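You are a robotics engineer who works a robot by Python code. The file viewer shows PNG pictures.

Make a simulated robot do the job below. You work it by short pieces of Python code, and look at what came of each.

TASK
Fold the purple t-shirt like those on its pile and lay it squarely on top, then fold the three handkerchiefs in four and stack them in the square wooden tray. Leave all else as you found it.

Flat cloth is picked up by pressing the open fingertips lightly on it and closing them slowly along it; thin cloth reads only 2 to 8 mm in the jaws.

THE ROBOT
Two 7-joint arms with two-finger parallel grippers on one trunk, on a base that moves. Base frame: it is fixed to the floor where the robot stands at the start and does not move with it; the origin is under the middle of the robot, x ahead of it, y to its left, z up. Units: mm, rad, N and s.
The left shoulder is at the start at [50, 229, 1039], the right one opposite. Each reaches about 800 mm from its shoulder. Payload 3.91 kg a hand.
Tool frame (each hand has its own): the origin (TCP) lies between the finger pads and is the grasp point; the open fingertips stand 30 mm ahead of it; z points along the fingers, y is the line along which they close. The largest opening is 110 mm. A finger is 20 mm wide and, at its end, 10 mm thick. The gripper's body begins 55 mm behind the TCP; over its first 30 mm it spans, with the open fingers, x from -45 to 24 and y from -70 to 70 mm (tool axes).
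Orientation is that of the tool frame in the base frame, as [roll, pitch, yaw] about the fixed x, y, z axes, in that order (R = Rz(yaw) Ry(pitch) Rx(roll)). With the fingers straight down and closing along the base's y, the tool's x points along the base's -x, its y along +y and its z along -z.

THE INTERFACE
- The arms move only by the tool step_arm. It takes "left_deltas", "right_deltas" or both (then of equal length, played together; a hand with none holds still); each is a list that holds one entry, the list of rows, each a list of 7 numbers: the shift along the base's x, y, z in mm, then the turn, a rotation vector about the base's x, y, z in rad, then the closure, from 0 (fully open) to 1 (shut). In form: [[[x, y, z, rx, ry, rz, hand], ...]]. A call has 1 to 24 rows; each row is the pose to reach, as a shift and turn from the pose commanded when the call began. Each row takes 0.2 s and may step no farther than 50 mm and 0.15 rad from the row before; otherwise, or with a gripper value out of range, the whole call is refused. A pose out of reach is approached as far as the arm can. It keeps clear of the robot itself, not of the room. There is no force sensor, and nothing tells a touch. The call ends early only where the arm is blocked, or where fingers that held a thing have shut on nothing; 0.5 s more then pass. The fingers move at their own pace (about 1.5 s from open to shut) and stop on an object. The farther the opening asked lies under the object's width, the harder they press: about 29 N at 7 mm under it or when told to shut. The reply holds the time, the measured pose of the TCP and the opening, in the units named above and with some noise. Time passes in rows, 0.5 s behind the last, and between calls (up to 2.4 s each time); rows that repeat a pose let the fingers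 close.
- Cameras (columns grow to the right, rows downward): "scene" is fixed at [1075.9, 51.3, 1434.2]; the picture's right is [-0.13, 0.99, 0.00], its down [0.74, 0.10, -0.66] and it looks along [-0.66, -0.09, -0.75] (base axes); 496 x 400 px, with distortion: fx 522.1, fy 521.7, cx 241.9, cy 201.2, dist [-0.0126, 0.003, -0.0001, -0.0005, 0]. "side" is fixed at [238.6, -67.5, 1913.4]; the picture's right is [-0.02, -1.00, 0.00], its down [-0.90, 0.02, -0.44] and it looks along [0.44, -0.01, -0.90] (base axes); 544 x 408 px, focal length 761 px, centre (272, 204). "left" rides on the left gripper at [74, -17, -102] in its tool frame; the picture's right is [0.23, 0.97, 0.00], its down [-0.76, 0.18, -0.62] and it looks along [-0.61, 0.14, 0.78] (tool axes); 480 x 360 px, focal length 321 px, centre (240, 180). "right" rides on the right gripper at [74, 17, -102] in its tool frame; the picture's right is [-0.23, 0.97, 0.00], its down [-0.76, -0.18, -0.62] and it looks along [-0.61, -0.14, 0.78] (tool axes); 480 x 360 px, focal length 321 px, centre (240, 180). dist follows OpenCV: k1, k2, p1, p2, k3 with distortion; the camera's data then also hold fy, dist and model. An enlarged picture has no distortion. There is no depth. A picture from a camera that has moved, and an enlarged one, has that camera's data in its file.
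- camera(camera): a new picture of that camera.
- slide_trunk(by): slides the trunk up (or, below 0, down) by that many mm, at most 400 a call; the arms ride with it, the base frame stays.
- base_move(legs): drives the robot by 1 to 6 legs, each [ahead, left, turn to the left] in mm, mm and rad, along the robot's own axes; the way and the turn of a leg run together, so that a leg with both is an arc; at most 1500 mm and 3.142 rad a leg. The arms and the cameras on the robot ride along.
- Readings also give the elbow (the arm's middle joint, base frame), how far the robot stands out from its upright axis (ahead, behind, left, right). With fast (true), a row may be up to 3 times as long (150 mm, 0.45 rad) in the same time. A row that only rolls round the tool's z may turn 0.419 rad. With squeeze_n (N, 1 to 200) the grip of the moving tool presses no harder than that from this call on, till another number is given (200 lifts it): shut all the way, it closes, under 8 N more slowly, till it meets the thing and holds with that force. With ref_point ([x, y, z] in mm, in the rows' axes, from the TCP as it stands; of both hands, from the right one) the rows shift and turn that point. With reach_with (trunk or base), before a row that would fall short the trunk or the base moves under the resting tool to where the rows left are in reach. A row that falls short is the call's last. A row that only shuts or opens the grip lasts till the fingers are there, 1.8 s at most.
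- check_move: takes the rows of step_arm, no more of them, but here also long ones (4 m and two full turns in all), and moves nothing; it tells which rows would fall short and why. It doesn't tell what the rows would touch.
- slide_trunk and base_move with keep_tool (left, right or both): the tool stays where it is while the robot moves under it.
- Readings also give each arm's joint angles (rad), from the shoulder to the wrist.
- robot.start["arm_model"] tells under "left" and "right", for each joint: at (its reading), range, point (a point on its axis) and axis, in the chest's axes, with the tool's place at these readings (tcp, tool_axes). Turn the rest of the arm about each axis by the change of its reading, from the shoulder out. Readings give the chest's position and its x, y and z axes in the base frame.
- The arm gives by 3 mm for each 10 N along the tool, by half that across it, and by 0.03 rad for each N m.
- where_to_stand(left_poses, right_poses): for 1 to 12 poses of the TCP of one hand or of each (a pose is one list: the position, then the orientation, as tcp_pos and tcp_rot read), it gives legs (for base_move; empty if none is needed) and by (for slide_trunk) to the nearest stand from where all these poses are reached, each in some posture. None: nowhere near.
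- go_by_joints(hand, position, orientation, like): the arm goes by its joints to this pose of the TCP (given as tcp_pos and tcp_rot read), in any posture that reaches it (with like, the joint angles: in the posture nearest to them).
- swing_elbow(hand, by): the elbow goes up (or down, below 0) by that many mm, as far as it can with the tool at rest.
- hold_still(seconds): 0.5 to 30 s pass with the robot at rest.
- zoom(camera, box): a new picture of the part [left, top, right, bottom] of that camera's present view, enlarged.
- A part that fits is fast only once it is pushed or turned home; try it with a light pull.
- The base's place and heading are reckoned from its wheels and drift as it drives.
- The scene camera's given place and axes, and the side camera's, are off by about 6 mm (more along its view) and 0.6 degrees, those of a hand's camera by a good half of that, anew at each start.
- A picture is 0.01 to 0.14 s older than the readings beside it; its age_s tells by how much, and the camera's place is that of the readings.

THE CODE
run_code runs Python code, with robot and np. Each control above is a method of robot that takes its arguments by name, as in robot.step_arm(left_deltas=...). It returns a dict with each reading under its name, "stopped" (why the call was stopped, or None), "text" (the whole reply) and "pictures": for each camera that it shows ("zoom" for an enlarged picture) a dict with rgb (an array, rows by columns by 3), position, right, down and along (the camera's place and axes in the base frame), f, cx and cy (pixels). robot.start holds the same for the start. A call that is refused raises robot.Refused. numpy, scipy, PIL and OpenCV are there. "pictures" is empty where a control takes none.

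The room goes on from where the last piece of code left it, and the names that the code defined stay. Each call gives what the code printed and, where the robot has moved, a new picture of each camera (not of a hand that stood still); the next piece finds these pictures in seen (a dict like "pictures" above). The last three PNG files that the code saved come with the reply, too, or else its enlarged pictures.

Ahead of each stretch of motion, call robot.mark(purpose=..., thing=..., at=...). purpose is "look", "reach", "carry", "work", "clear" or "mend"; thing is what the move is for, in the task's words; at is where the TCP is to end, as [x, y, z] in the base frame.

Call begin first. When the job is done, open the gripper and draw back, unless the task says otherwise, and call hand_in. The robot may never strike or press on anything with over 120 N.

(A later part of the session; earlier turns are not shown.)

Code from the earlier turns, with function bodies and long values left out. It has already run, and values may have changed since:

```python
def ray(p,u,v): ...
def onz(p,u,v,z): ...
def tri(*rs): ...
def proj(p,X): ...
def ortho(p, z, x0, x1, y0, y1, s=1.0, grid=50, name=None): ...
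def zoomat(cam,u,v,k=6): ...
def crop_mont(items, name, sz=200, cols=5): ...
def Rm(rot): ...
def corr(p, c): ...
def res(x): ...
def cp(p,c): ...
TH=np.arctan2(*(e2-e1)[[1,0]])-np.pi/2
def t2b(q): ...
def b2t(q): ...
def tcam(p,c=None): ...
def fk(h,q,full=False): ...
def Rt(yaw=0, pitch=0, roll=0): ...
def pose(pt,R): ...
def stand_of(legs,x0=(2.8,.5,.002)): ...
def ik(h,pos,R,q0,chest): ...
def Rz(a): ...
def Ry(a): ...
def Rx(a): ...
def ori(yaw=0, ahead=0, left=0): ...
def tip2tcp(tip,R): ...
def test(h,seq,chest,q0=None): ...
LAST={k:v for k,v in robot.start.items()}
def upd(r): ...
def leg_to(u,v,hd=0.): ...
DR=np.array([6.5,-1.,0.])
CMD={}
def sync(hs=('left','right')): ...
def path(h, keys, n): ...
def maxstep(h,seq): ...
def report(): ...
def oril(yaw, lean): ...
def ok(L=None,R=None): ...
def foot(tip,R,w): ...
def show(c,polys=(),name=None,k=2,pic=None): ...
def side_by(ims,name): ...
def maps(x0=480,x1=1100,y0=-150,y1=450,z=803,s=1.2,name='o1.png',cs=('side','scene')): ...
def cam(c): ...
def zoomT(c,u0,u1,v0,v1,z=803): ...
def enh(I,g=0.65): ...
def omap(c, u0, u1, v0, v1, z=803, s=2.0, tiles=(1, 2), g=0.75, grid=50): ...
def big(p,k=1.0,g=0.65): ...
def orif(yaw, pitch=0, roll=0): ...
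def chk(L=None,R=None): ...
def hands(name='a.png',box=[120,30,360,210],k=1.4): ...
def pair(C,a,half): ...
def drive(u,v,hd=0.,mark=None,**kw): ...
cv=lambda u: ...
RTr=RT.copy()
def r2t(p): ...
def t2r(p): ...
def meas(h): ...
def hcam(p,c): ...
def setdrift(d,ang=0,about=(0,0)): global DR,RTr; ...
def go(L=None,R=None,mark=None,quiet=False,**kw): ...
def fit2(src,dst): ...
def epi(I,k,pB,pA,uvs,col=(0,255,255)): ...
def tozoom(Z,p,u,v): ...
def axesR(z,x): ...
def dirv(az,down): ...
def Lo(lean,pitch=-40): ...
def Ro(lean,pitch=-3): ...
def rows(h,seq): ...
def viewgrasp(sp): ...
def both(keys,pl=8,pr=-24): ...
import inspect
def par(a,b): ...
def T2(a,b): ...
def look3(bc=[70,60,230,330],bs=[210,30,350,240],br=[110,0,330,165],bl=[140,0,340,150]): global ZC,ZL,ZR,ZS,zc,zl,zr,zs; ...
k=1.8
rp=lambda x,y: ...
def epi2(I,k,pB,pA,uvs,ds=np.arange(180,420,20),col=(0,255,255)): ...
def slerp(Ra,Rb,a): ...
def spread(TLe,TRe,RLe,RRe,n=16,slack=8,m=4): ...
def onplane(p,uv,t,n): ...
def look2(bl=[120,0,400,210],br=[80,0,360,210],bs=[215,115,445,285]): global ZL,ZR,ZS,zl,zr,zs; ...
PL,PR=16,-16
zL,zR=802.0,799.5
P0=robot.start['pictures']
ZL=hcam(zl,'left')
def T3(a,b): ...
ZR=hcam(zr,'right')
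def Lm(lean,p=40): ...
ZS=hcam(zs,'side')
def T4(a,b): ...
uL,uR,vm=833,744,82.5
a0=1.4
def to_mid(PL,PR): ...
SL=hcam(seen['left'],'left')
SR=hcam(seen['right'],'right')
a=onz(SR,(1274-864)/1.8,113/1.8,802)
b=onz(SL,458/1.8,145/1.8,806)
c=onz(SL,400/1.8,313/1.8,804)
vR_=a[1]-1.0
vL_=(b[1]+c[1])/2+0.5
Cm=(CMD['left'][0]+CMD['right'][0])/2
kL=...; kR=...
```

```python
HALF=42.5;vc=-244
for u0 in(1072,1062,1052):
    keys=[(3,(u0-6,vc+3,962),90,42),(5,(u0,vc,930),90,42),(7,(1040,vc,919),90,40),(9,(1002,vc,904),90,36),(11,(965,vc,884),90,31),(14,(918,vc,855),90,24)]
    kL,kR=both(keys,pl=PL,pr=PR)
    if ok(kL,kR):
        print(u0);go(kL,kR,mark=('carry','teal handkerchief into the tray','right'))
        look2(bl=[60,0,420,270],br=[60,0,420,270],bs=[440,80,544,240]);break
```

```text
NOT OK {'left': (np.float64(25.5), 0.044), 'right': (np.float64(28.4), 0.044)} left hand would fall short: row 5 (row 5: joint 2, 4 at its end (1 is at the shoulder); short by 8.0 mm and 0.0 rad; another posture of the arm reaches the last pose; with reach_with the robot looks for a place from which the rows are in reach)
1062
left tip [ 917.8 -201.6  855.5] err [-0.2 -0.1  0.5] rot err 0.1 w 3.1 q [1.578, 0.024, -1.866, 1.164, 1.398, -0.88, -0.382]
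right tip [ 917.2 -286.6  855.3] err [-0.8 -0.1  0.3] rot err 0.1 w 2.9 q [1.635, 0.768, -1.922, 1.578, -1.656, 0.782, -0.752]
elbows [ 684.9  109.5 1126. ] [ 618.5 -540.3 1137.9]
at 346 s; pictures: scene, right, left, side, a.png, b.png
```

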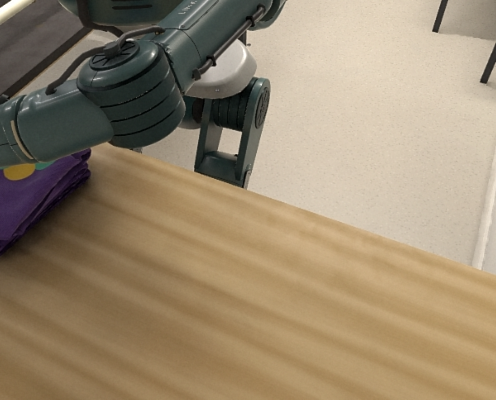

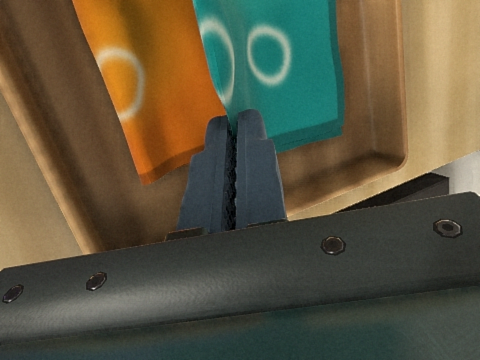

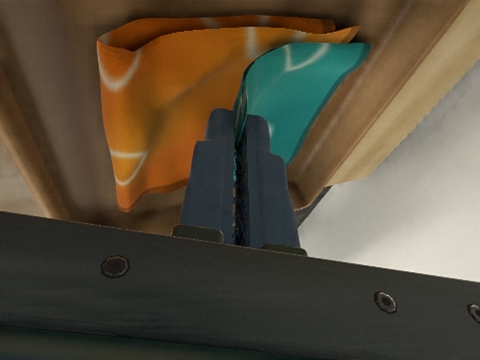

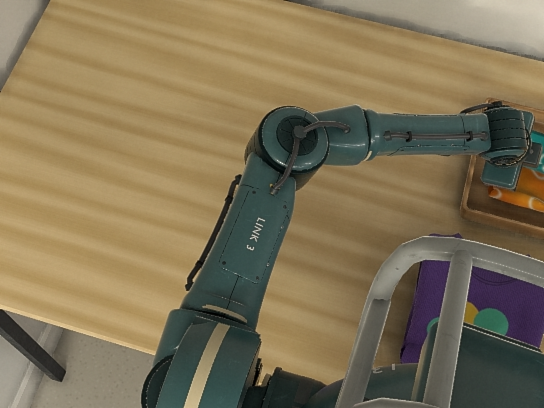

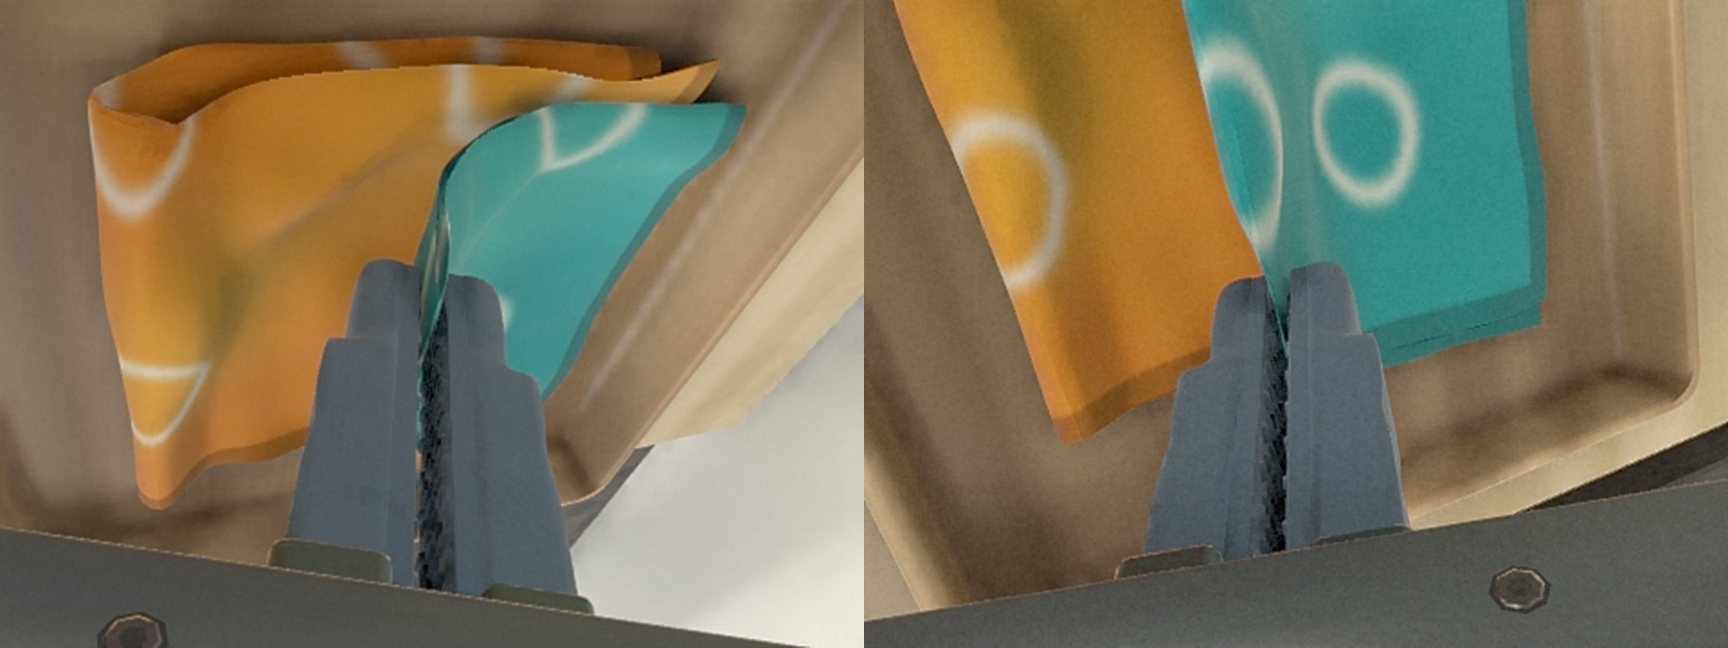

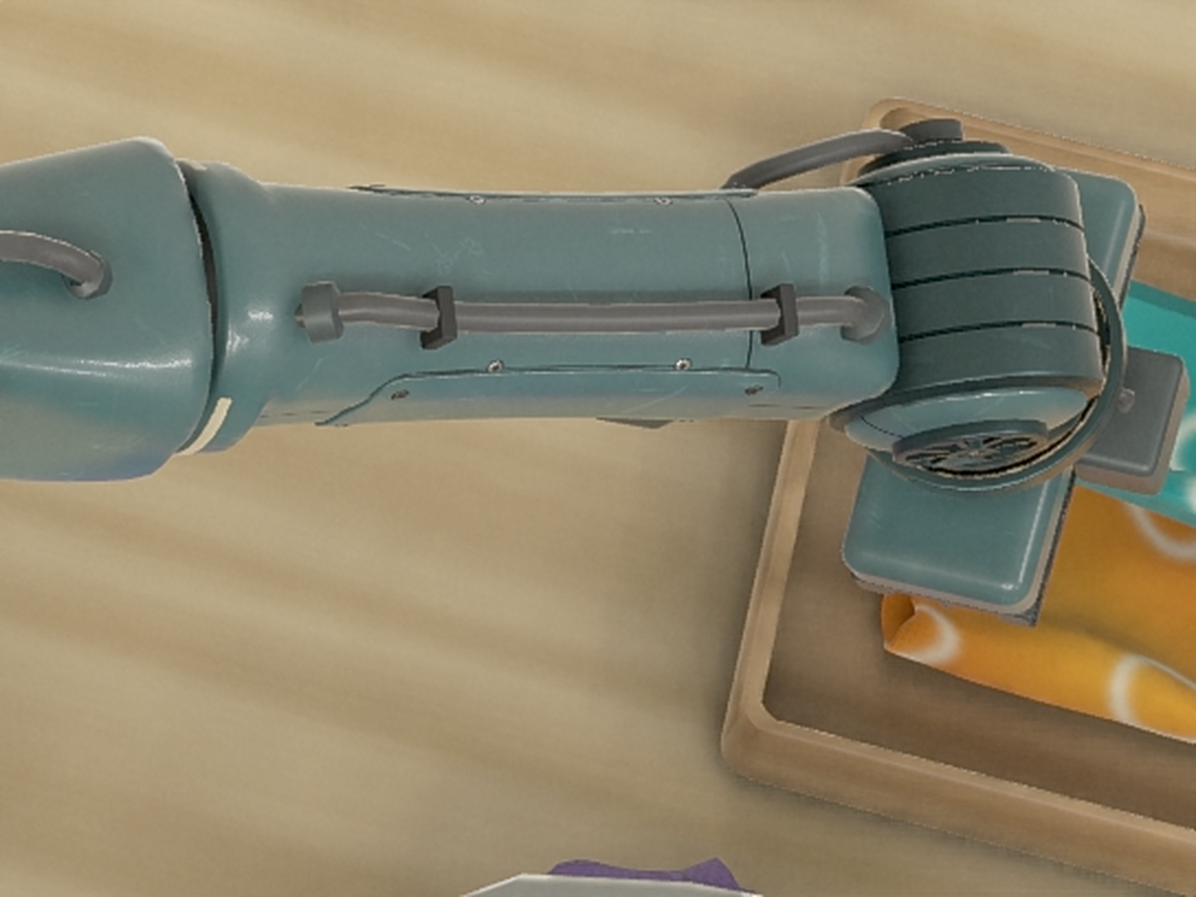

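```python
kL,kR=both([(2,(900,vc,832),90,26),(4,(888,vc,821),90,24)],pl=PL,pr=PR)
if ok(kL,kR): go(kL,kR,mark=('carry','teal handkerchief into the tray','right'))
kL,kR=both([(2,(888,vc,823),90,20),(6,(864,vc,824),90,6),(9,(860,vc,875),90,8),(11,(856,vc,920),90,10)],pl=PL,pr=PR)
kL=[(n,t,R,w) for (n,t,R,_),w in zip(kL,(14,14,18,30))];kR=[(n,t,R,w) for (n,t,R,_),w in zip(kR,(14,14,18,30))]
if ok(kL,kR):
    go(kL,kR,mark=('clear','teal handkerchief','right'))
    look2(bl=[100,0,460,270],br=[100,0,460,270],bs=[440,80,544,240])
```

```text
left tip [ 888.2 -201.9  822.2] err [ 0.2 -0.4  1.2] rot err 0.2 w 3.1 q [1.541, 0.051, -1.915, 1.285, 1.269, -0.841, -0.223]
right tip [ 887.4 -286.5  820.8] err [-0.6 -0.  -0.2] rot err 0.2 w 2.9 q [1.585, 0.813, -1.96, 1.684, -1.808, 0.719, -0.62]
elbows [ 684.   117.5 1113.8] [ 609.3 -550.6 1125. ]
left tip [ 855.3 -201.5  921.5] err [-0.7  0.   1.5] rot err 0.2 w 30.2 q [1.693, 0.077, -1.738, 1.272, 1.688, -1.134, -0.422]
right tip [ 855.3 -286.6  920.1] err [-0.7 -0.1  0.1] rot err 0.3 w 29.9 q [1.787, 0.826, -1.861, 1.674, -1.367, 1.107, -0.784]
elbows [ 682.4  125.5 1160. ] [ 602.7 -552.9 1168.1]
at 350 s; pictures: scene, right, left, side, a.png, b.png
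```

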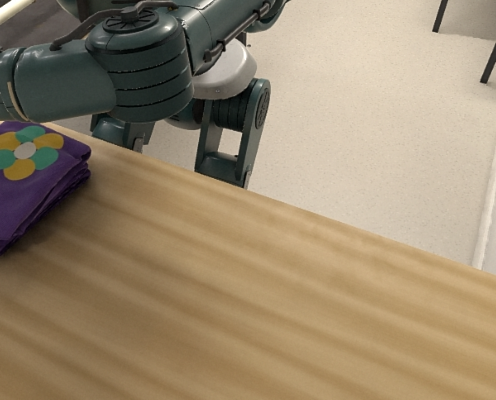

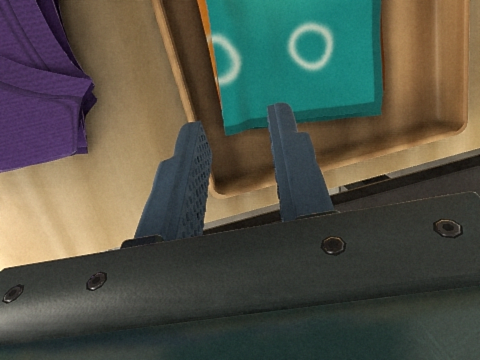

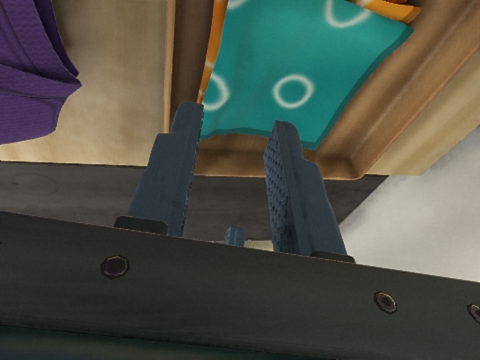

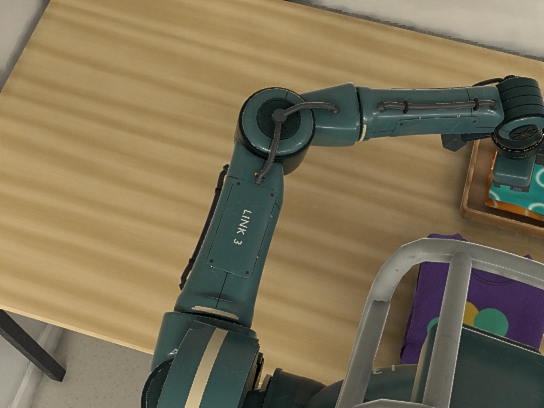

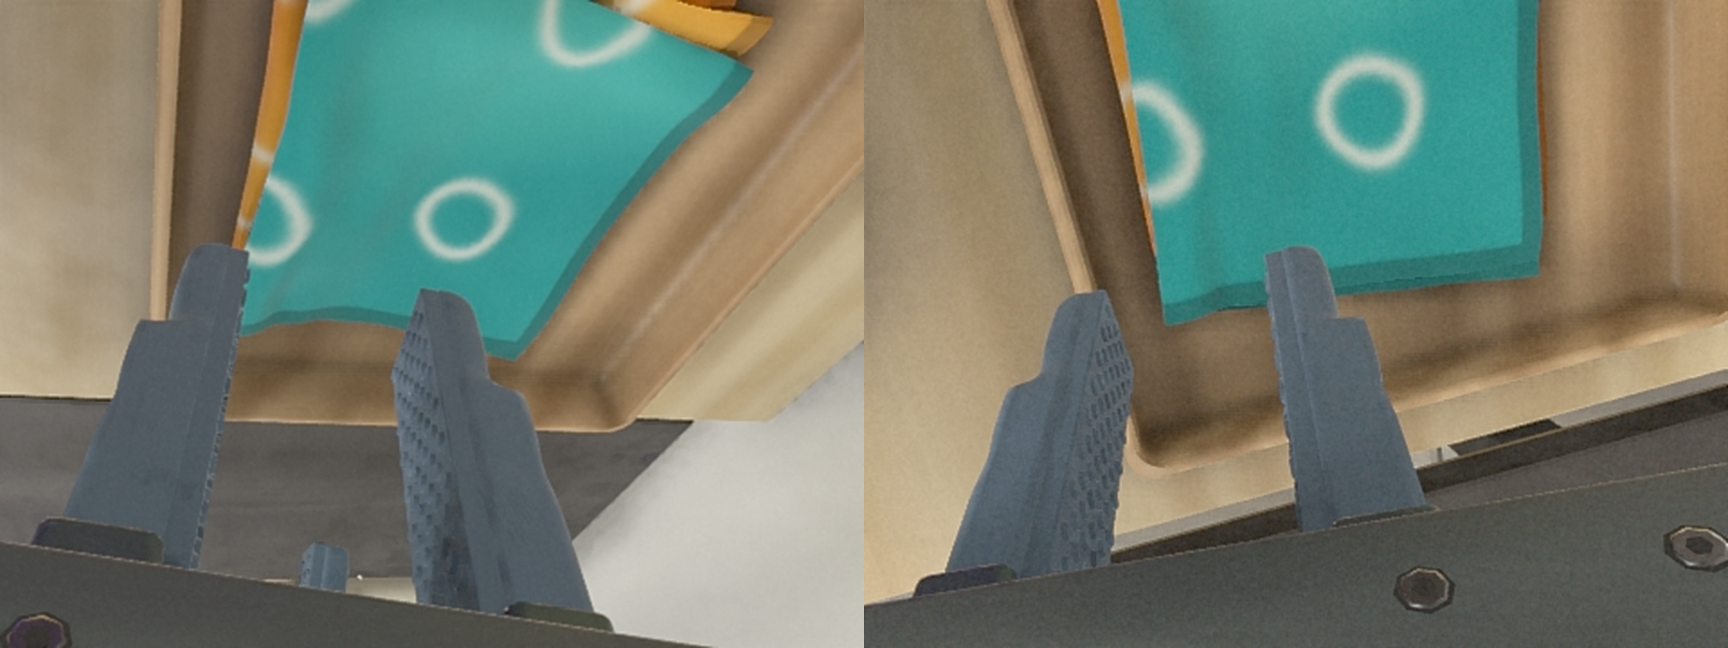

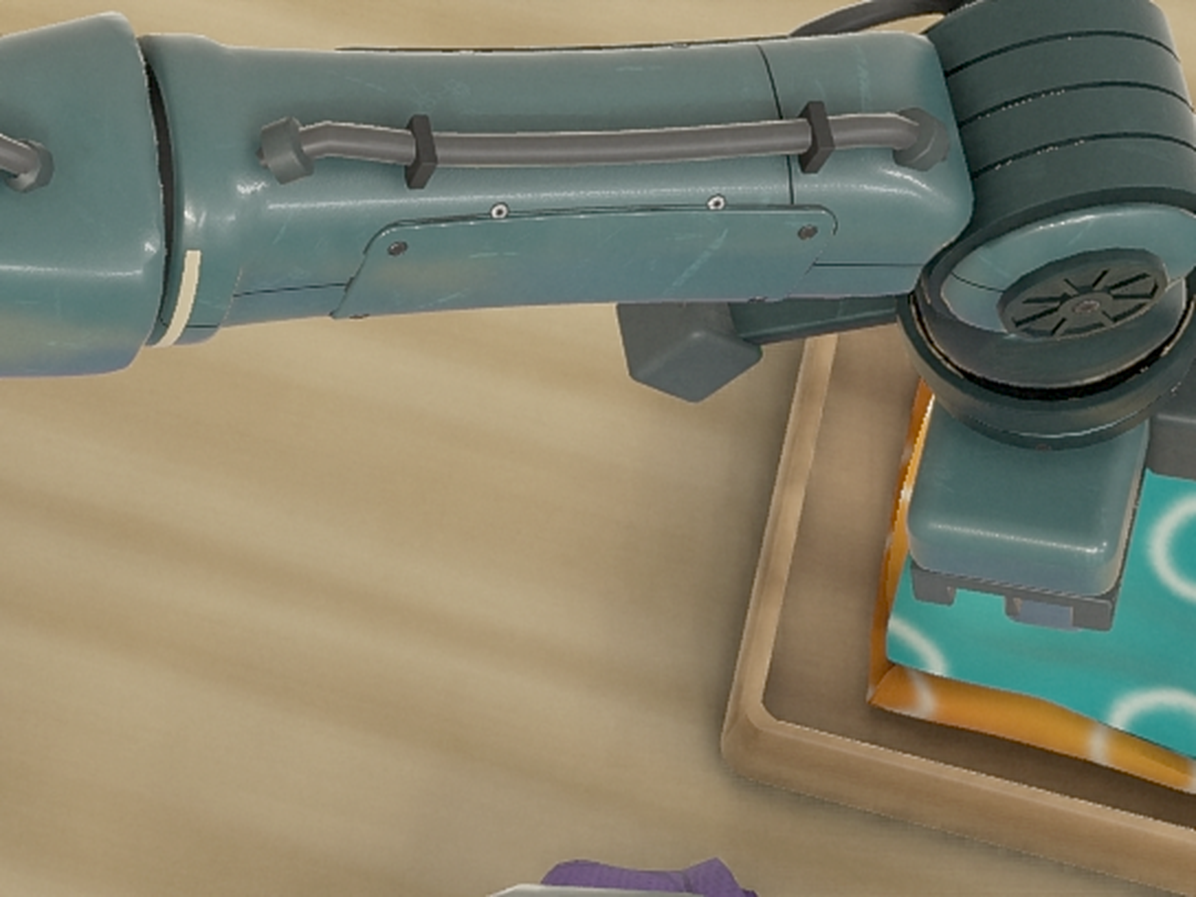

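```python
a=robot.zoom(camera='side',box=[0,270,220,408])['pictures']['zoom'];b=robot.zoom(camera='scene',box=[250,0,496,280])['pictures']['zoom'];c=robot.zoom(camera='side',box=[0,0,200,150])['pictures']['zoom']
side_by([big(a,1.6),big(b,1.6)],'a.png');big(c,1.6).save('b.png')
```

```text
at 350 s; pictures: a.png, b.png
```

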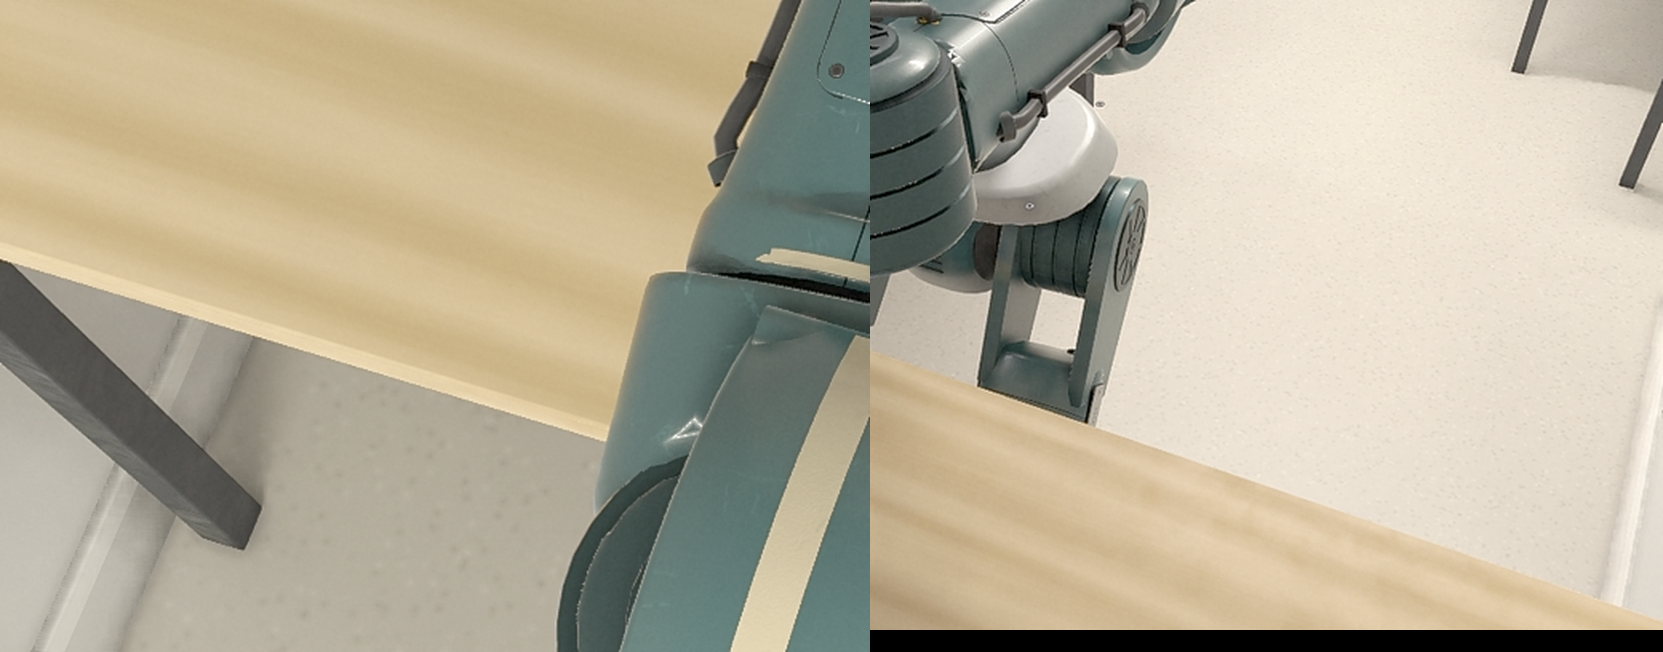

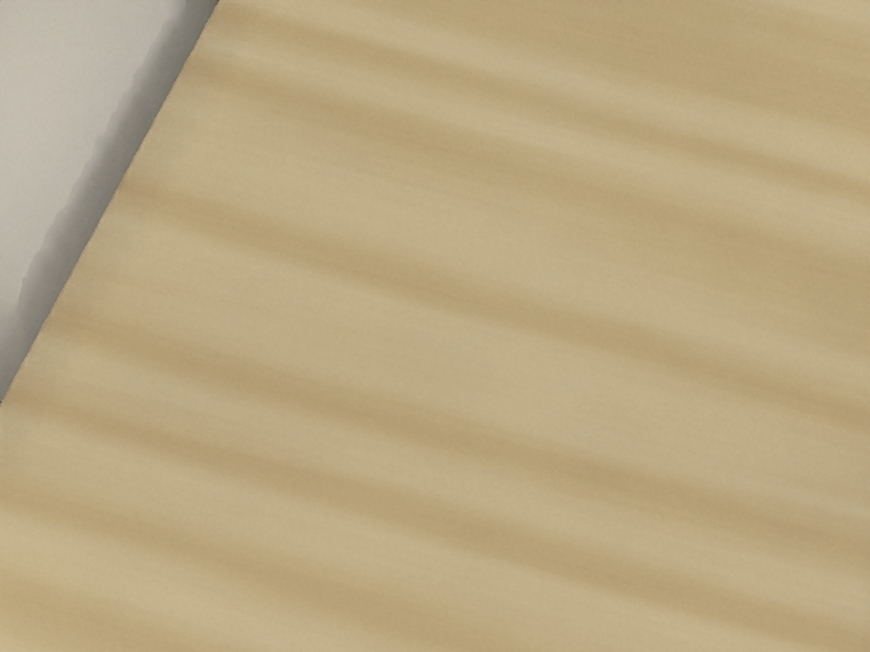

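```python
z=robot.zoom(camera='scene',box=[390,0,496,110])['pictures']['zoom'];z2=robot.zoom(camera='scene',box=[0,0,330,150])['pictures']['zoom']
side_by([big(z,1.6),big(z2,1.6)],'a.png')
B=hcam(b,'scene')
for p in((1519,73),(1628,188),(1612,600),(1660,300)): print(onz(B,(p[0]-870)/1.6,p[1]/1.6,0).round())
S0=hcam(P0['scene'],'scene')
for p in((0,195),(175,55)): print('dark edge',onz(S0,p[0]/1.8,p[1]/1.8,780).round())
print(LAST['text']);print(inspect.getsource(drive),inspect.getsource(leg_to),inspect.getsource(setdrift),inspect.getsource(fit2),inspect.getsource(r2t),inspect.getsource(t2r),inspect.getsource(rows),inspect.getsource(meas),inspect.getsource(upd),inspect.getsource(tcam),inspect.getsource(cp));print(DR,RTr,TH)
```

```text
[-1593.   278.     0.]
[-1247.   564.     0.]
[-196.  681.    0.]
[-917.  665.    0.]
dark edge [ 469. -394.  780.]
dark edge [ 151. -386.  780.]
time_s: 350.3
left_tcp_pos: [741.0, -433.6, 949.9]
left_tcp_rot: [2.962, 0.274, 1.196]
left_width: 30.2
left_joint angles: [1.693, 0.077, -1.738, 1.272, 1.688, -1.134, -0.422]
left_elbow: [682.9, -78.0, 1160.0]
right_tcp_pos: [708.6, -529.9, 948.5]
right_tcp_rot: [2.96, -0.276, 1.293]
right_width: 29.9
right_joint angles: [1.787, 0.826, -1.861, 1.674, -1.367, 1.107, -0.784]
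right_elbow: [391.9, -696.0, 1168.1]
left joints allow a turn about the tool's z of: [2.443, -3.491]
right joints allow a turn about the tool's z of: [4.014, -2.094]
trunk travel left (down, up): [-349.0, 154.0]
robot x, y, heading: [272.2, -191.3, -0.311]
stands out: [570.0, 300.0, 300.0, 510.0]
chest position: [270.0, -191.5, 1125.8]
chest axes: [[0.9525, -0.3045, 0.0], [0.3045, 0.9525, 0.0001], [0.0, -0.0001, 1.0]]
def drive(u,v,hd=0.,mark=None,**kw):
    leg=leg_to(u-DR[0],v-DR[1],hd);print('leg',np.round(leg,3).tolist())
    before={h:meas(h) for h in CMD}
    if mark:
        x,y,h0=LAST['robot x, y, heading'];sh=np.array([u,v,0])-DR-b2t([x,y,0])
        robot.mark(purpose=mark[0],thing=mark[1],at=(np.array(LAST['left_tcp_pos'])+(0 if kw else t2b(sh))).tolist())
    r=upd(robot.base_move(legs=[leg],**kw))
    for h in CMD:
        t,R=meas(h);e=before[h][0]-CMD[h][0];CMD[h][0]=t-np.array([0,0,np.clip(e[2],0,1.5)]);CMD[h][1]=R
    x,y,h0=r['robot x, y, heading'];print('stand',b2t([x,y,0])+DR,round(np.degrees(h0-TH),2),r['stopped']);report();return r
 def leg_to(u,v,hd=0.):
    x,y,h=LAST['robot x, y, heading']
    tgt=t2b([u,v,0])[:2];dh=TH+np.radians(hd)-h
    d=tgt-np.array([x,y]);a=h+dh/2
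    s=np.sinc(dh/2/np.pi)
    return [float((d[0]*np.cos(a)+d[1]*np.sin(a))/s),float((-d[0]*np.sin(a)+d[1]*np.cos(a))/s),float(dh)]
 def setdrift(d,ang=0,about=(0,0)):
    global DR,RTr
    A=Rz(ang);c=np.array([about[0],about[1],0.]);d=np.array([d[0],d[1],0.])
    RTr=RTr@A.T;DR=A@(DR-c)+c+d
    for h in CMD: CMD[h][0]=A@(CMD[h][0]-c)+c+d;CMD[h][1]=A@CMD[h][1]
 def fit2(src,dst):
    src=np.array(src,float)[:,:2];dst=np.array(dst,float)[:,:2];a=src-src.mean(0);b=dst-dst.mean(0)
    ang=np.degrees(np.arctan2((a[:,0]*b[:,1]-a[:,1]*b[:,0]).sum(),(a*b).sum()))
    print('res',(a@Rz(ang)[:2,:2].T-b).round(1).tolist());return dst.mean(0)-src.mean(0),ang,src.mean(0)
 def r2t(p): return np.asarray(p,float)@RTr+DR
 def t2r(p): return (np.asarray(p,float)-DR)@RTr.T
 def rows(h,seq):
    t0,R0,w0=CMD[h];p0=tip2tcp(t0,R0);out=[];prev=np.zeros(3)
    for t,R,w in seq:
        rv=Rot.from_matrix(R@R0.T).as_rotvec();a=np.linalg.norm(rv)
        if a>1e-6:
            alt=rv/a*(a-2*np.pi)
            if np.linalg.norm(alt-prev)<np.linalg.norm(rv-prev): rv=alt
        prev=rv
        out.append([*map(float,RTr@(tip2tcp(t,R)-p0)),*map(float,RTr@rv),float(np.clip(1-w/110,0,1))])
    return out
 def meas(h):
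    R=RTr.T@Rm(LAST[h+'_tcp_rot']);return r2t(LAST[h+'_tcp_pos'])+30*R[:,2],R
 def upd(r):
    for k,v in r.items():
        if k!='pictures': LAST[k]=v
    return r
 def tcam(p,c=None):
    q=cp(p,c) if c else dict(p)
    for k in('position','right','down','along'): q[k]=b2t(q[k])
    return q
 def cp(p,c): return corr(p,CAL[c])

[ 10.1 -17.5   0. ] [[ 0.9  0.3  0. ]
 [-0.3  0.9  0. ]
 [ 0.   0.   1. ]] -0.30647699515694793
at 350 s; pictures: a.png
```

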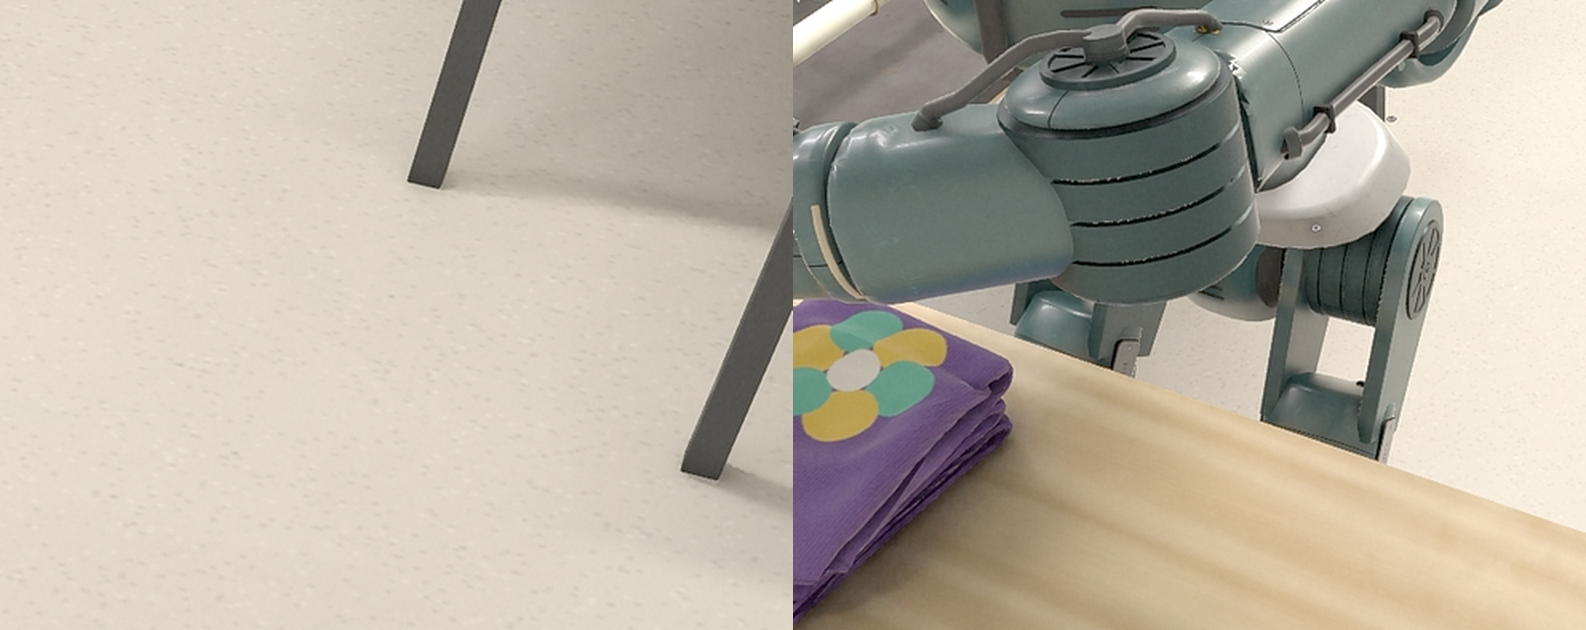

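```python
def base_t():
    x,y,h=LAST['robot x, y, heading'];th=np.arctan2(RTr[1,0],RTr[0,0]);return r2t([x,y,0]),np.degrees(h-th)
print(base_t())
kL=[(3,(835,-150,975),Ry(-10)@orif(-72,18),None),(16,(730,120,1070),orif(12,45),36)]
kR=[(4,(820,-275,975),None,None),(16,(715,-150,1050),axesR(dirv(40,22),[0,0,1]),24)]
if ok(kL,kR): go(kL,kR,mark=('clear','teal handkerchief','left'));print(LAST['stands out'])
```

```text
(array([ 328.9, -112.4,    0. ]), np.float64(0.7011362327868854))
NOT OK {'left': (np.float64(27.7), 0.114), 'right': (np.float64(18.8), 0.099)} right hand would fall short: row 14, 15, 16 (row 14: joint 4 at its end (1 is at the shoulder); short by 8.0 mm and 0.052 rad; the last pose is in reach with the trunk moved by -150.0 mm; with reach_with the robot looks for a place from which the rows are in reach)
at 350 s; pictures: scene, side
```

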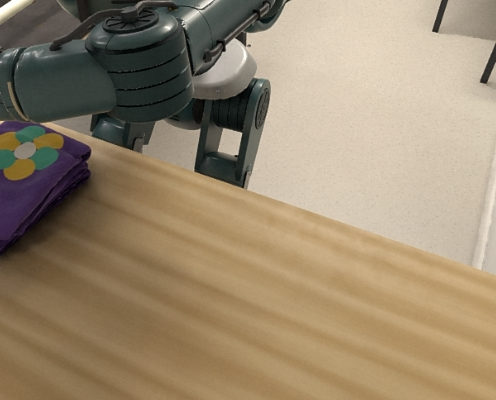

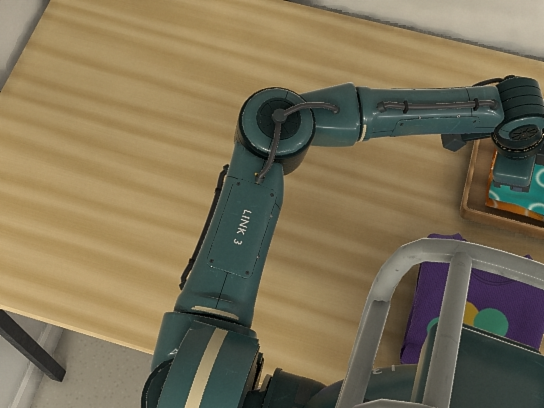

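```python
kR=[(4,(825,-275,975),None,None),(16,(755,-130,1030),axesR(dirv(48,22),[0,0,1]),24)]
if ok(kL,kR): go(kL,kR,mark=('clear','teal handkerchief','left'));print(LAST['stands out'])
omap('side',800,1070,-290,-110,z=815,s=3,tiles=(1,1)).save('a.png')
```

```text
left tip [ 730.   119.9 1071. ] err [-0.  -0.1  1. ] rot err 0.2 w 36.1 q [2.208, 1.063, -1.773, 2.51, 1.255, -1.574, 1.616]
right tip [ 754.4 -130.4 1029.6] err [-0.6 -0.4 -0.4] rot err 0.3 w 23.9 q [1.52, 0.955, -1.588, 2.443, -2.635, 0.745, 1.143]
elbows [ 507.5  380.2 1226. ] [ 578.1 -580.1 1119. ]
[450.0, 300.0, 550.0, 530.0]
at 354 s; pictures: scene, right, left, side, a.png
```

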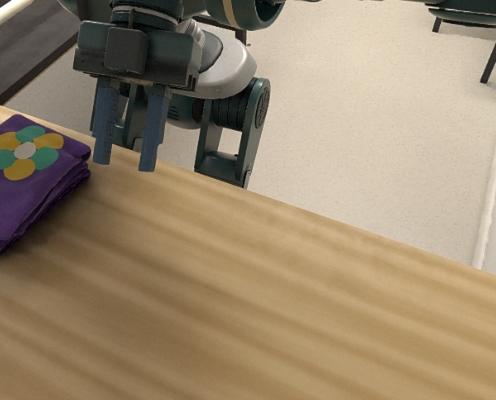

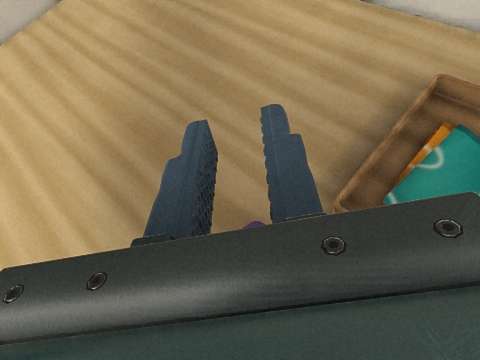

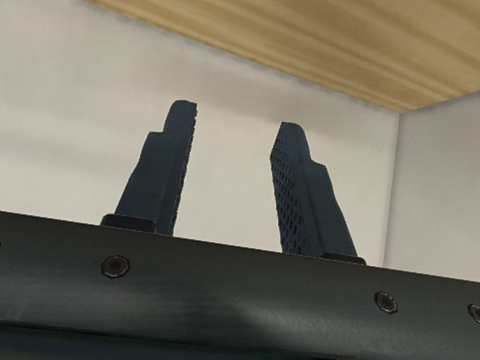

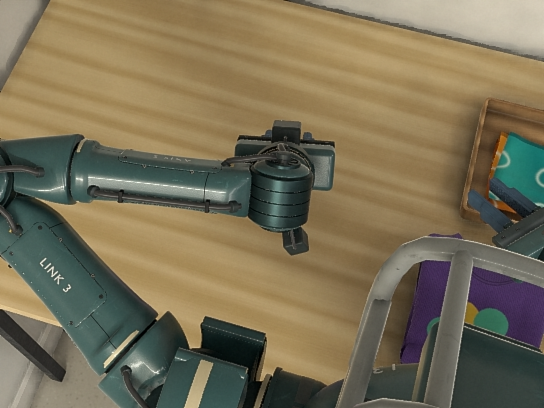

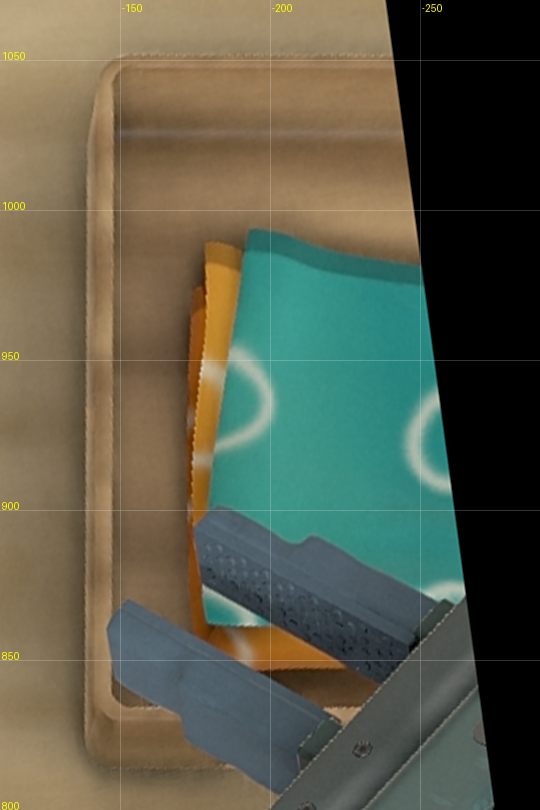

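```python
def legs_for(wps):
    P,hd=base_t();P=P[:2].copy();out=[]
    for u,v,h in wps:
        dh=np.radians(h-hd);d=np.array([u,v])-P;a=np.radians(hd)+dh/2;s=np.sinc(dh/2/np.pi)
        out.append([float((d[0]*np.cos(a)+d[1]*np.sin(a))/s),float((-d[0]*np.sin(a)+d[1]*np.cos(a))/s),float(dh)]);P=np.array([u,v],float);hd=h
    return out
def drive2(wps,mark,hand='left'):
    P0_,h0=base_t();u,v,h=wps[-1];tcp=tip2tcp(*CMD[hand][:2]);end=np.array([u,v,0])+Rz(h-h0)@(tcp-P0_)
    robot.mark(purpose=mark[0],thing=mark[1],at=t2r(end).tolist())
    before={h_:meas(h_)[0]-CMD[h_][0] for h_ in CMD}
    r=upd(robot.base_move(legs=legs_for(wps)))
    for h_ in CMD:
        t,R=meas(h_);CMD[h_][0]=t-np.array([0,0,np.clip(before[h_][2],0,1.5)]);CMD[h_][1]=R
    print('stand',base_t(),r['stopped']);report();return r
wps=[(0,-30,14),(-230,-10,50),(-450,0,88),(-650,10,124)]
print(np.round(legs_for(wps),2))
r=drive2(wps,('look','third handkerchief: the small table behind the robot'))
```

```text
[[-316.4  124.2    0.2]
 [-187.5  141.2    0.6]
 [ -70.8  212.8    0.7]
 [  65.8  192.7    0.6]]
stand (array([-634.7,   -8.1,    0. ]), np.float64(125.94971024838483)) None
left tip [-1057.2   189.4  1071. ] err [0. 0. 1.] rot err 0.0 w 36.1 q [2.208, 1.063, -1.772, 2.51, 1.257, -1.574, 1.614]
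right tip [-866.4  353.5 1030.2] err [0. 0. 0.] rot err 0.0 w 23.9 q [1.515, 0.956, -1.587, 2.447, -2.649, 0.745, 1.147]
at 362 s; pictures: scene, right, left, side
```

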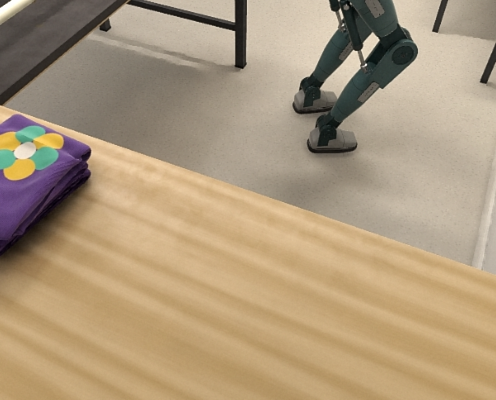

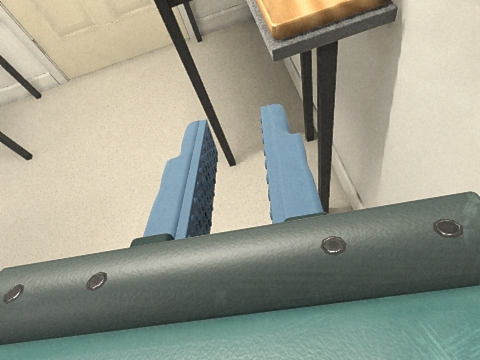

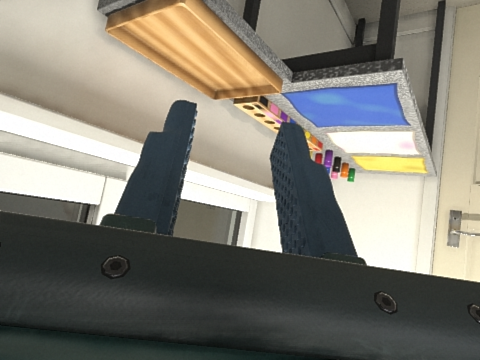

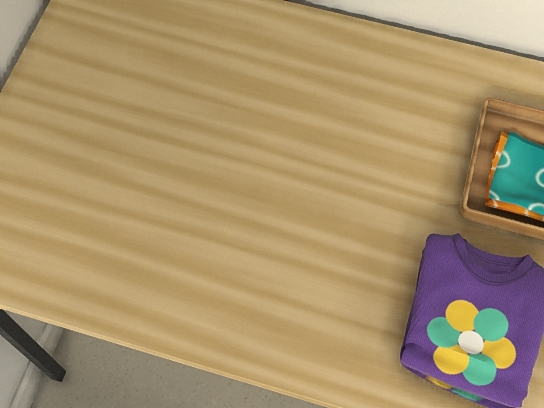

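```python
def up(p,k=1.8,g=.8): return big(p,k,g).rotate(180)
z1=robot.zoom(camera='left',box=[260,60,450,200])['pictures']['zoom'];z2=robot.zoom(camera='left',box=[85,0,305,150])['pictures']['zoom'];pl_=cam('left')
up(z1,3).save('a.png');up(z2,2.4).save('b.png');up(pl_,2.4).save('c.png')
```

```text
at 362 s; pictures: a.png, b.png, c.png
```

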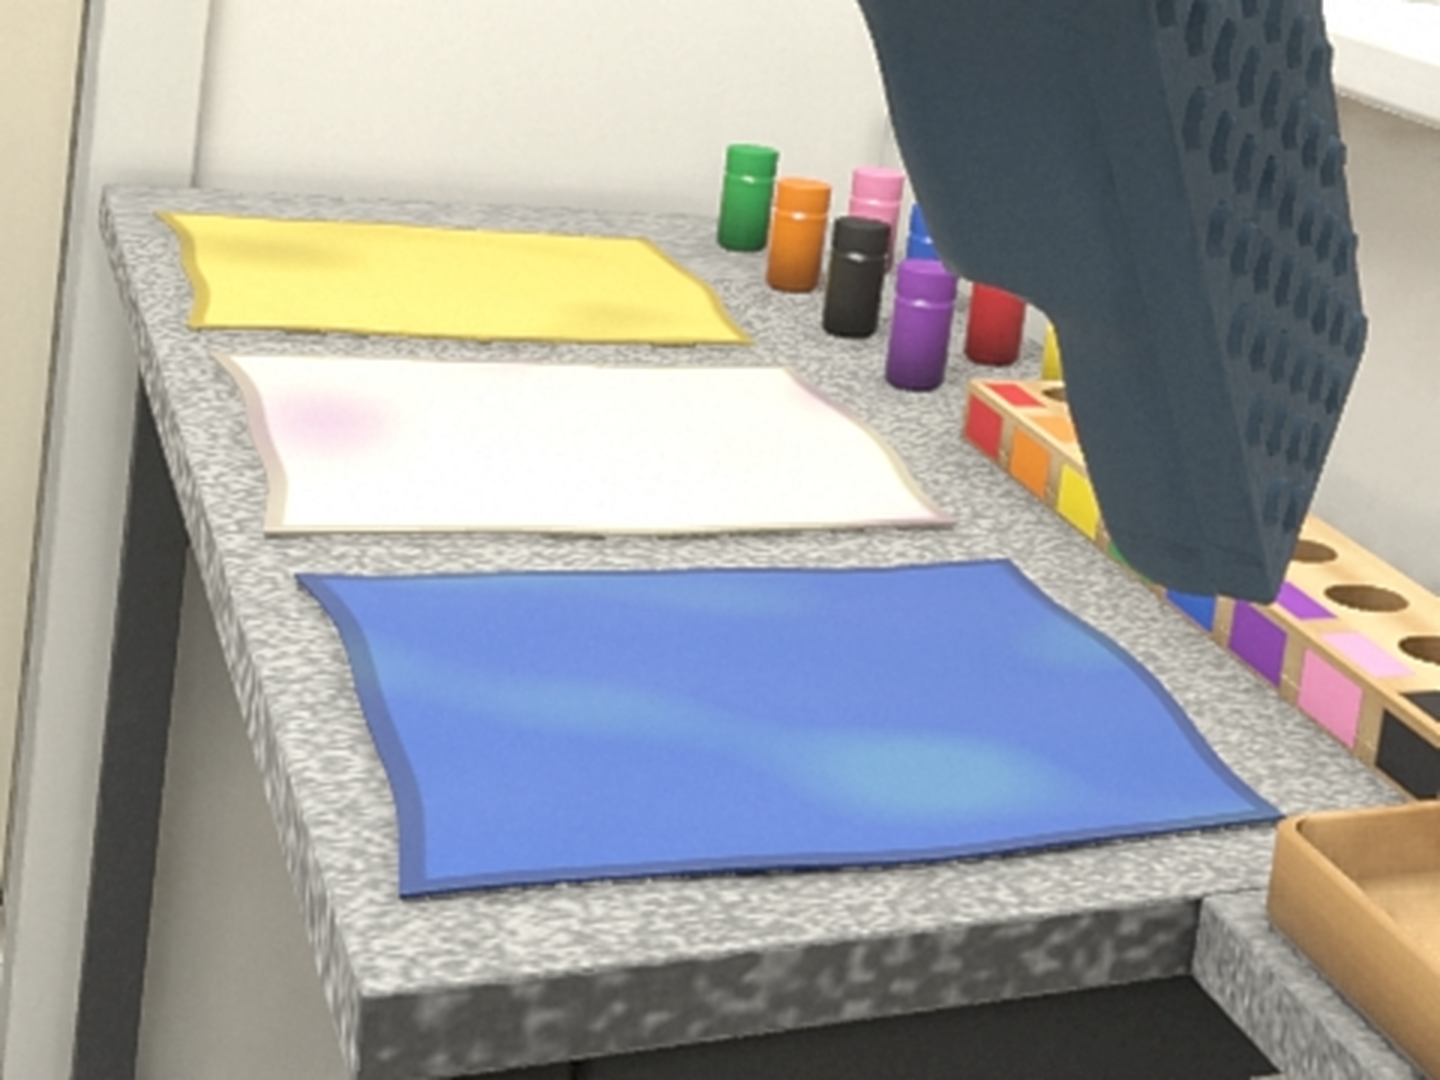

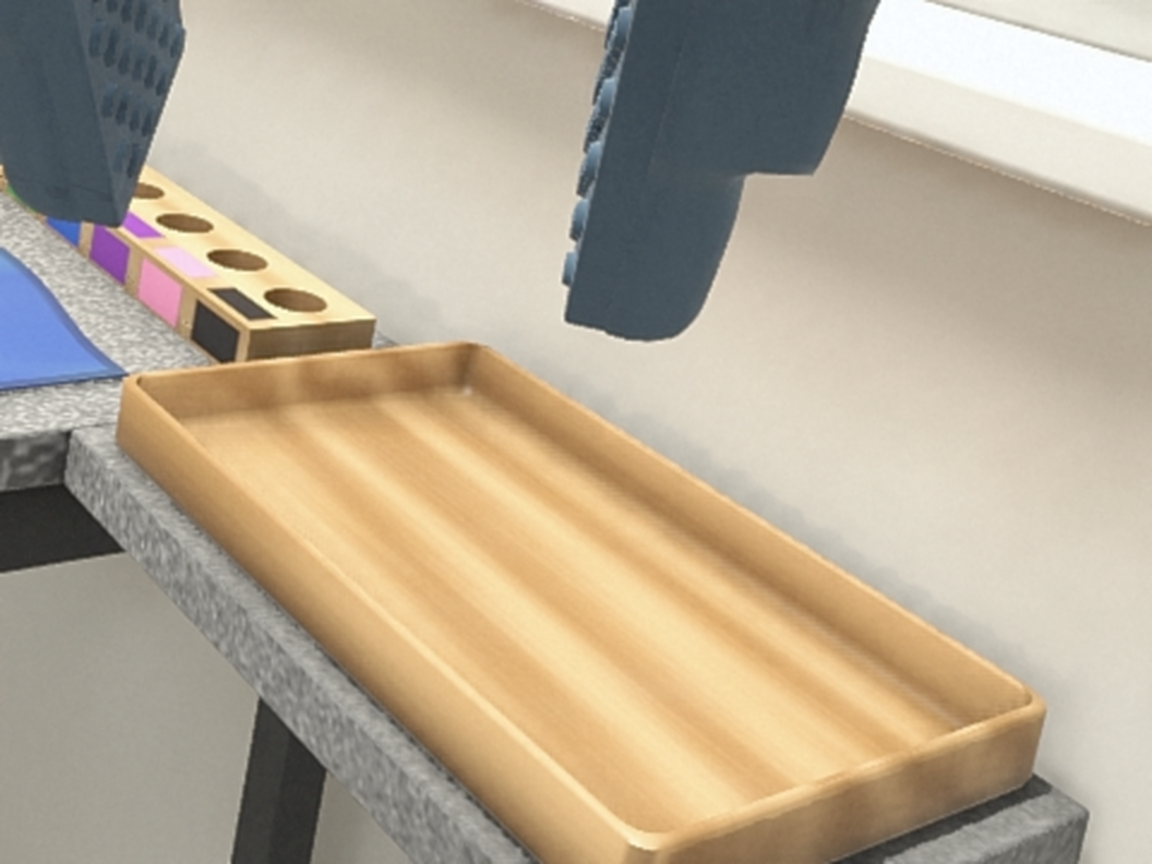

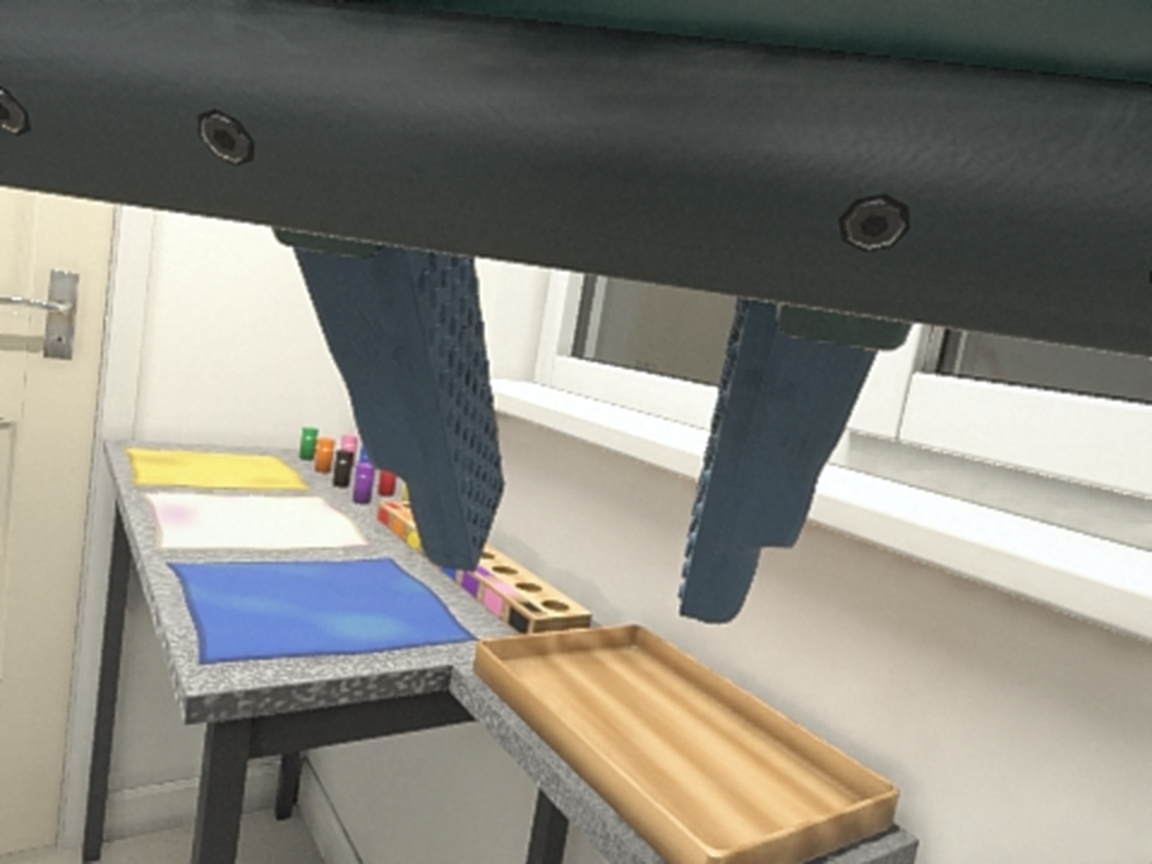

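```python
pr_=cam('right');SL=hcam(pl_,'left');SR=hcam(pr_,'right');Z1=hcam(z1,'left')
# table-leg feet give the drift of the base
for p in((233,165),(30,158),(38,97),(310,141)): print('foot',onz(SR,*p,0).round())
print('side table corner',tri(ray(SL,480-916/2.4,360-836/2.4),ray(SR,397,7)))
side_by([big(robot.zoom(camera='right',box=[230,0,420,142])['pictures']['zoom'],1.6),big(robot.zoom(camera='left',box=[85,0,215,97])['pictures']['zoom'],1.6)],'a.png')
u1=lambda x,y:(480-x/3,360-y/3)
for z in(800,850,900):
    print(z)
    for nm,q in(('blue',[(400,897),(297,574),(1008,559),(1284,819)]),('white',[(265,535),(211,353),(787,369),(956,524)]),('yellow',[(190,327),(157,211),(648,238),(754,344)])):
        X=np.array([onz(Z1,*u1(*p),z) for p in q]);print(' ',nm,X[:,:2].round().tolist(),np.linalg.norm(X-np.roll(X,1,0),axis=1).round())
```

```text
foot [-1543.   240.     0.]
foot [-1950.  -791.     0.]
foot [-2412.  -807.     0.]
foot [-1548.   583.     0.]
side table corner (array([-1205.6,   632.8,   797.9]), [2.2, 2.2])
800
  blue [[-1585.0, 217.0], [-1836.0, 218.0], [-1830.0, 469.0], [-1580.0, 468.0]] [251. 251. 251. 250.]
  white [[-1878.0, 212.0], [-2130.0, 213.0], [-2119.0, 460.0], [-1875.0, 463.0]] [251. 252. 247. 244.]
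  yellow [[-2175.0, 208.0], [-2428.0, 208.0], [-2415.0, 459.0], [-2167.0, 456.0]] [249. 252. 251. 248.]
850
  blue [[-1481.0, 199.0], [-1692.0, 200.0], [-1688.0, 410.0], [-1478.0, 410.0]] [211. 211. 211. 210.]
  white [[-1728.0, 195.0], [-1939.0, 195.0], [-1929.0, 403.0], [-1725.0, 405.0]] [210. 211. 208. 204.]
  yellow [[-1977.0, 191.0], [-2189.0, 192.0], [-2178.0, 402.0], [-1970.0, 400.0]] [209. 212. 210. 208.]
900
  blue [[-1378.0, 181.0], [-1548.0, 182.0], [-1545.0, 352.0], [-1375.0, 351.0]] [170. 170. 170. 170.]
  white [[-1577.0, 177.0], [-1748.0, 178.0], [-1740.0, 346.0], [-1575.0, 347.0]] [170. 171. 168. 165.]
  yellow [[-1779.0, 175.0], [-1950.0, 175.0], [-1941.0, 345.0], [-1773.0, 343.0]] [169. 171. 170. 168.]
at 362 s; pictures: a.png
```

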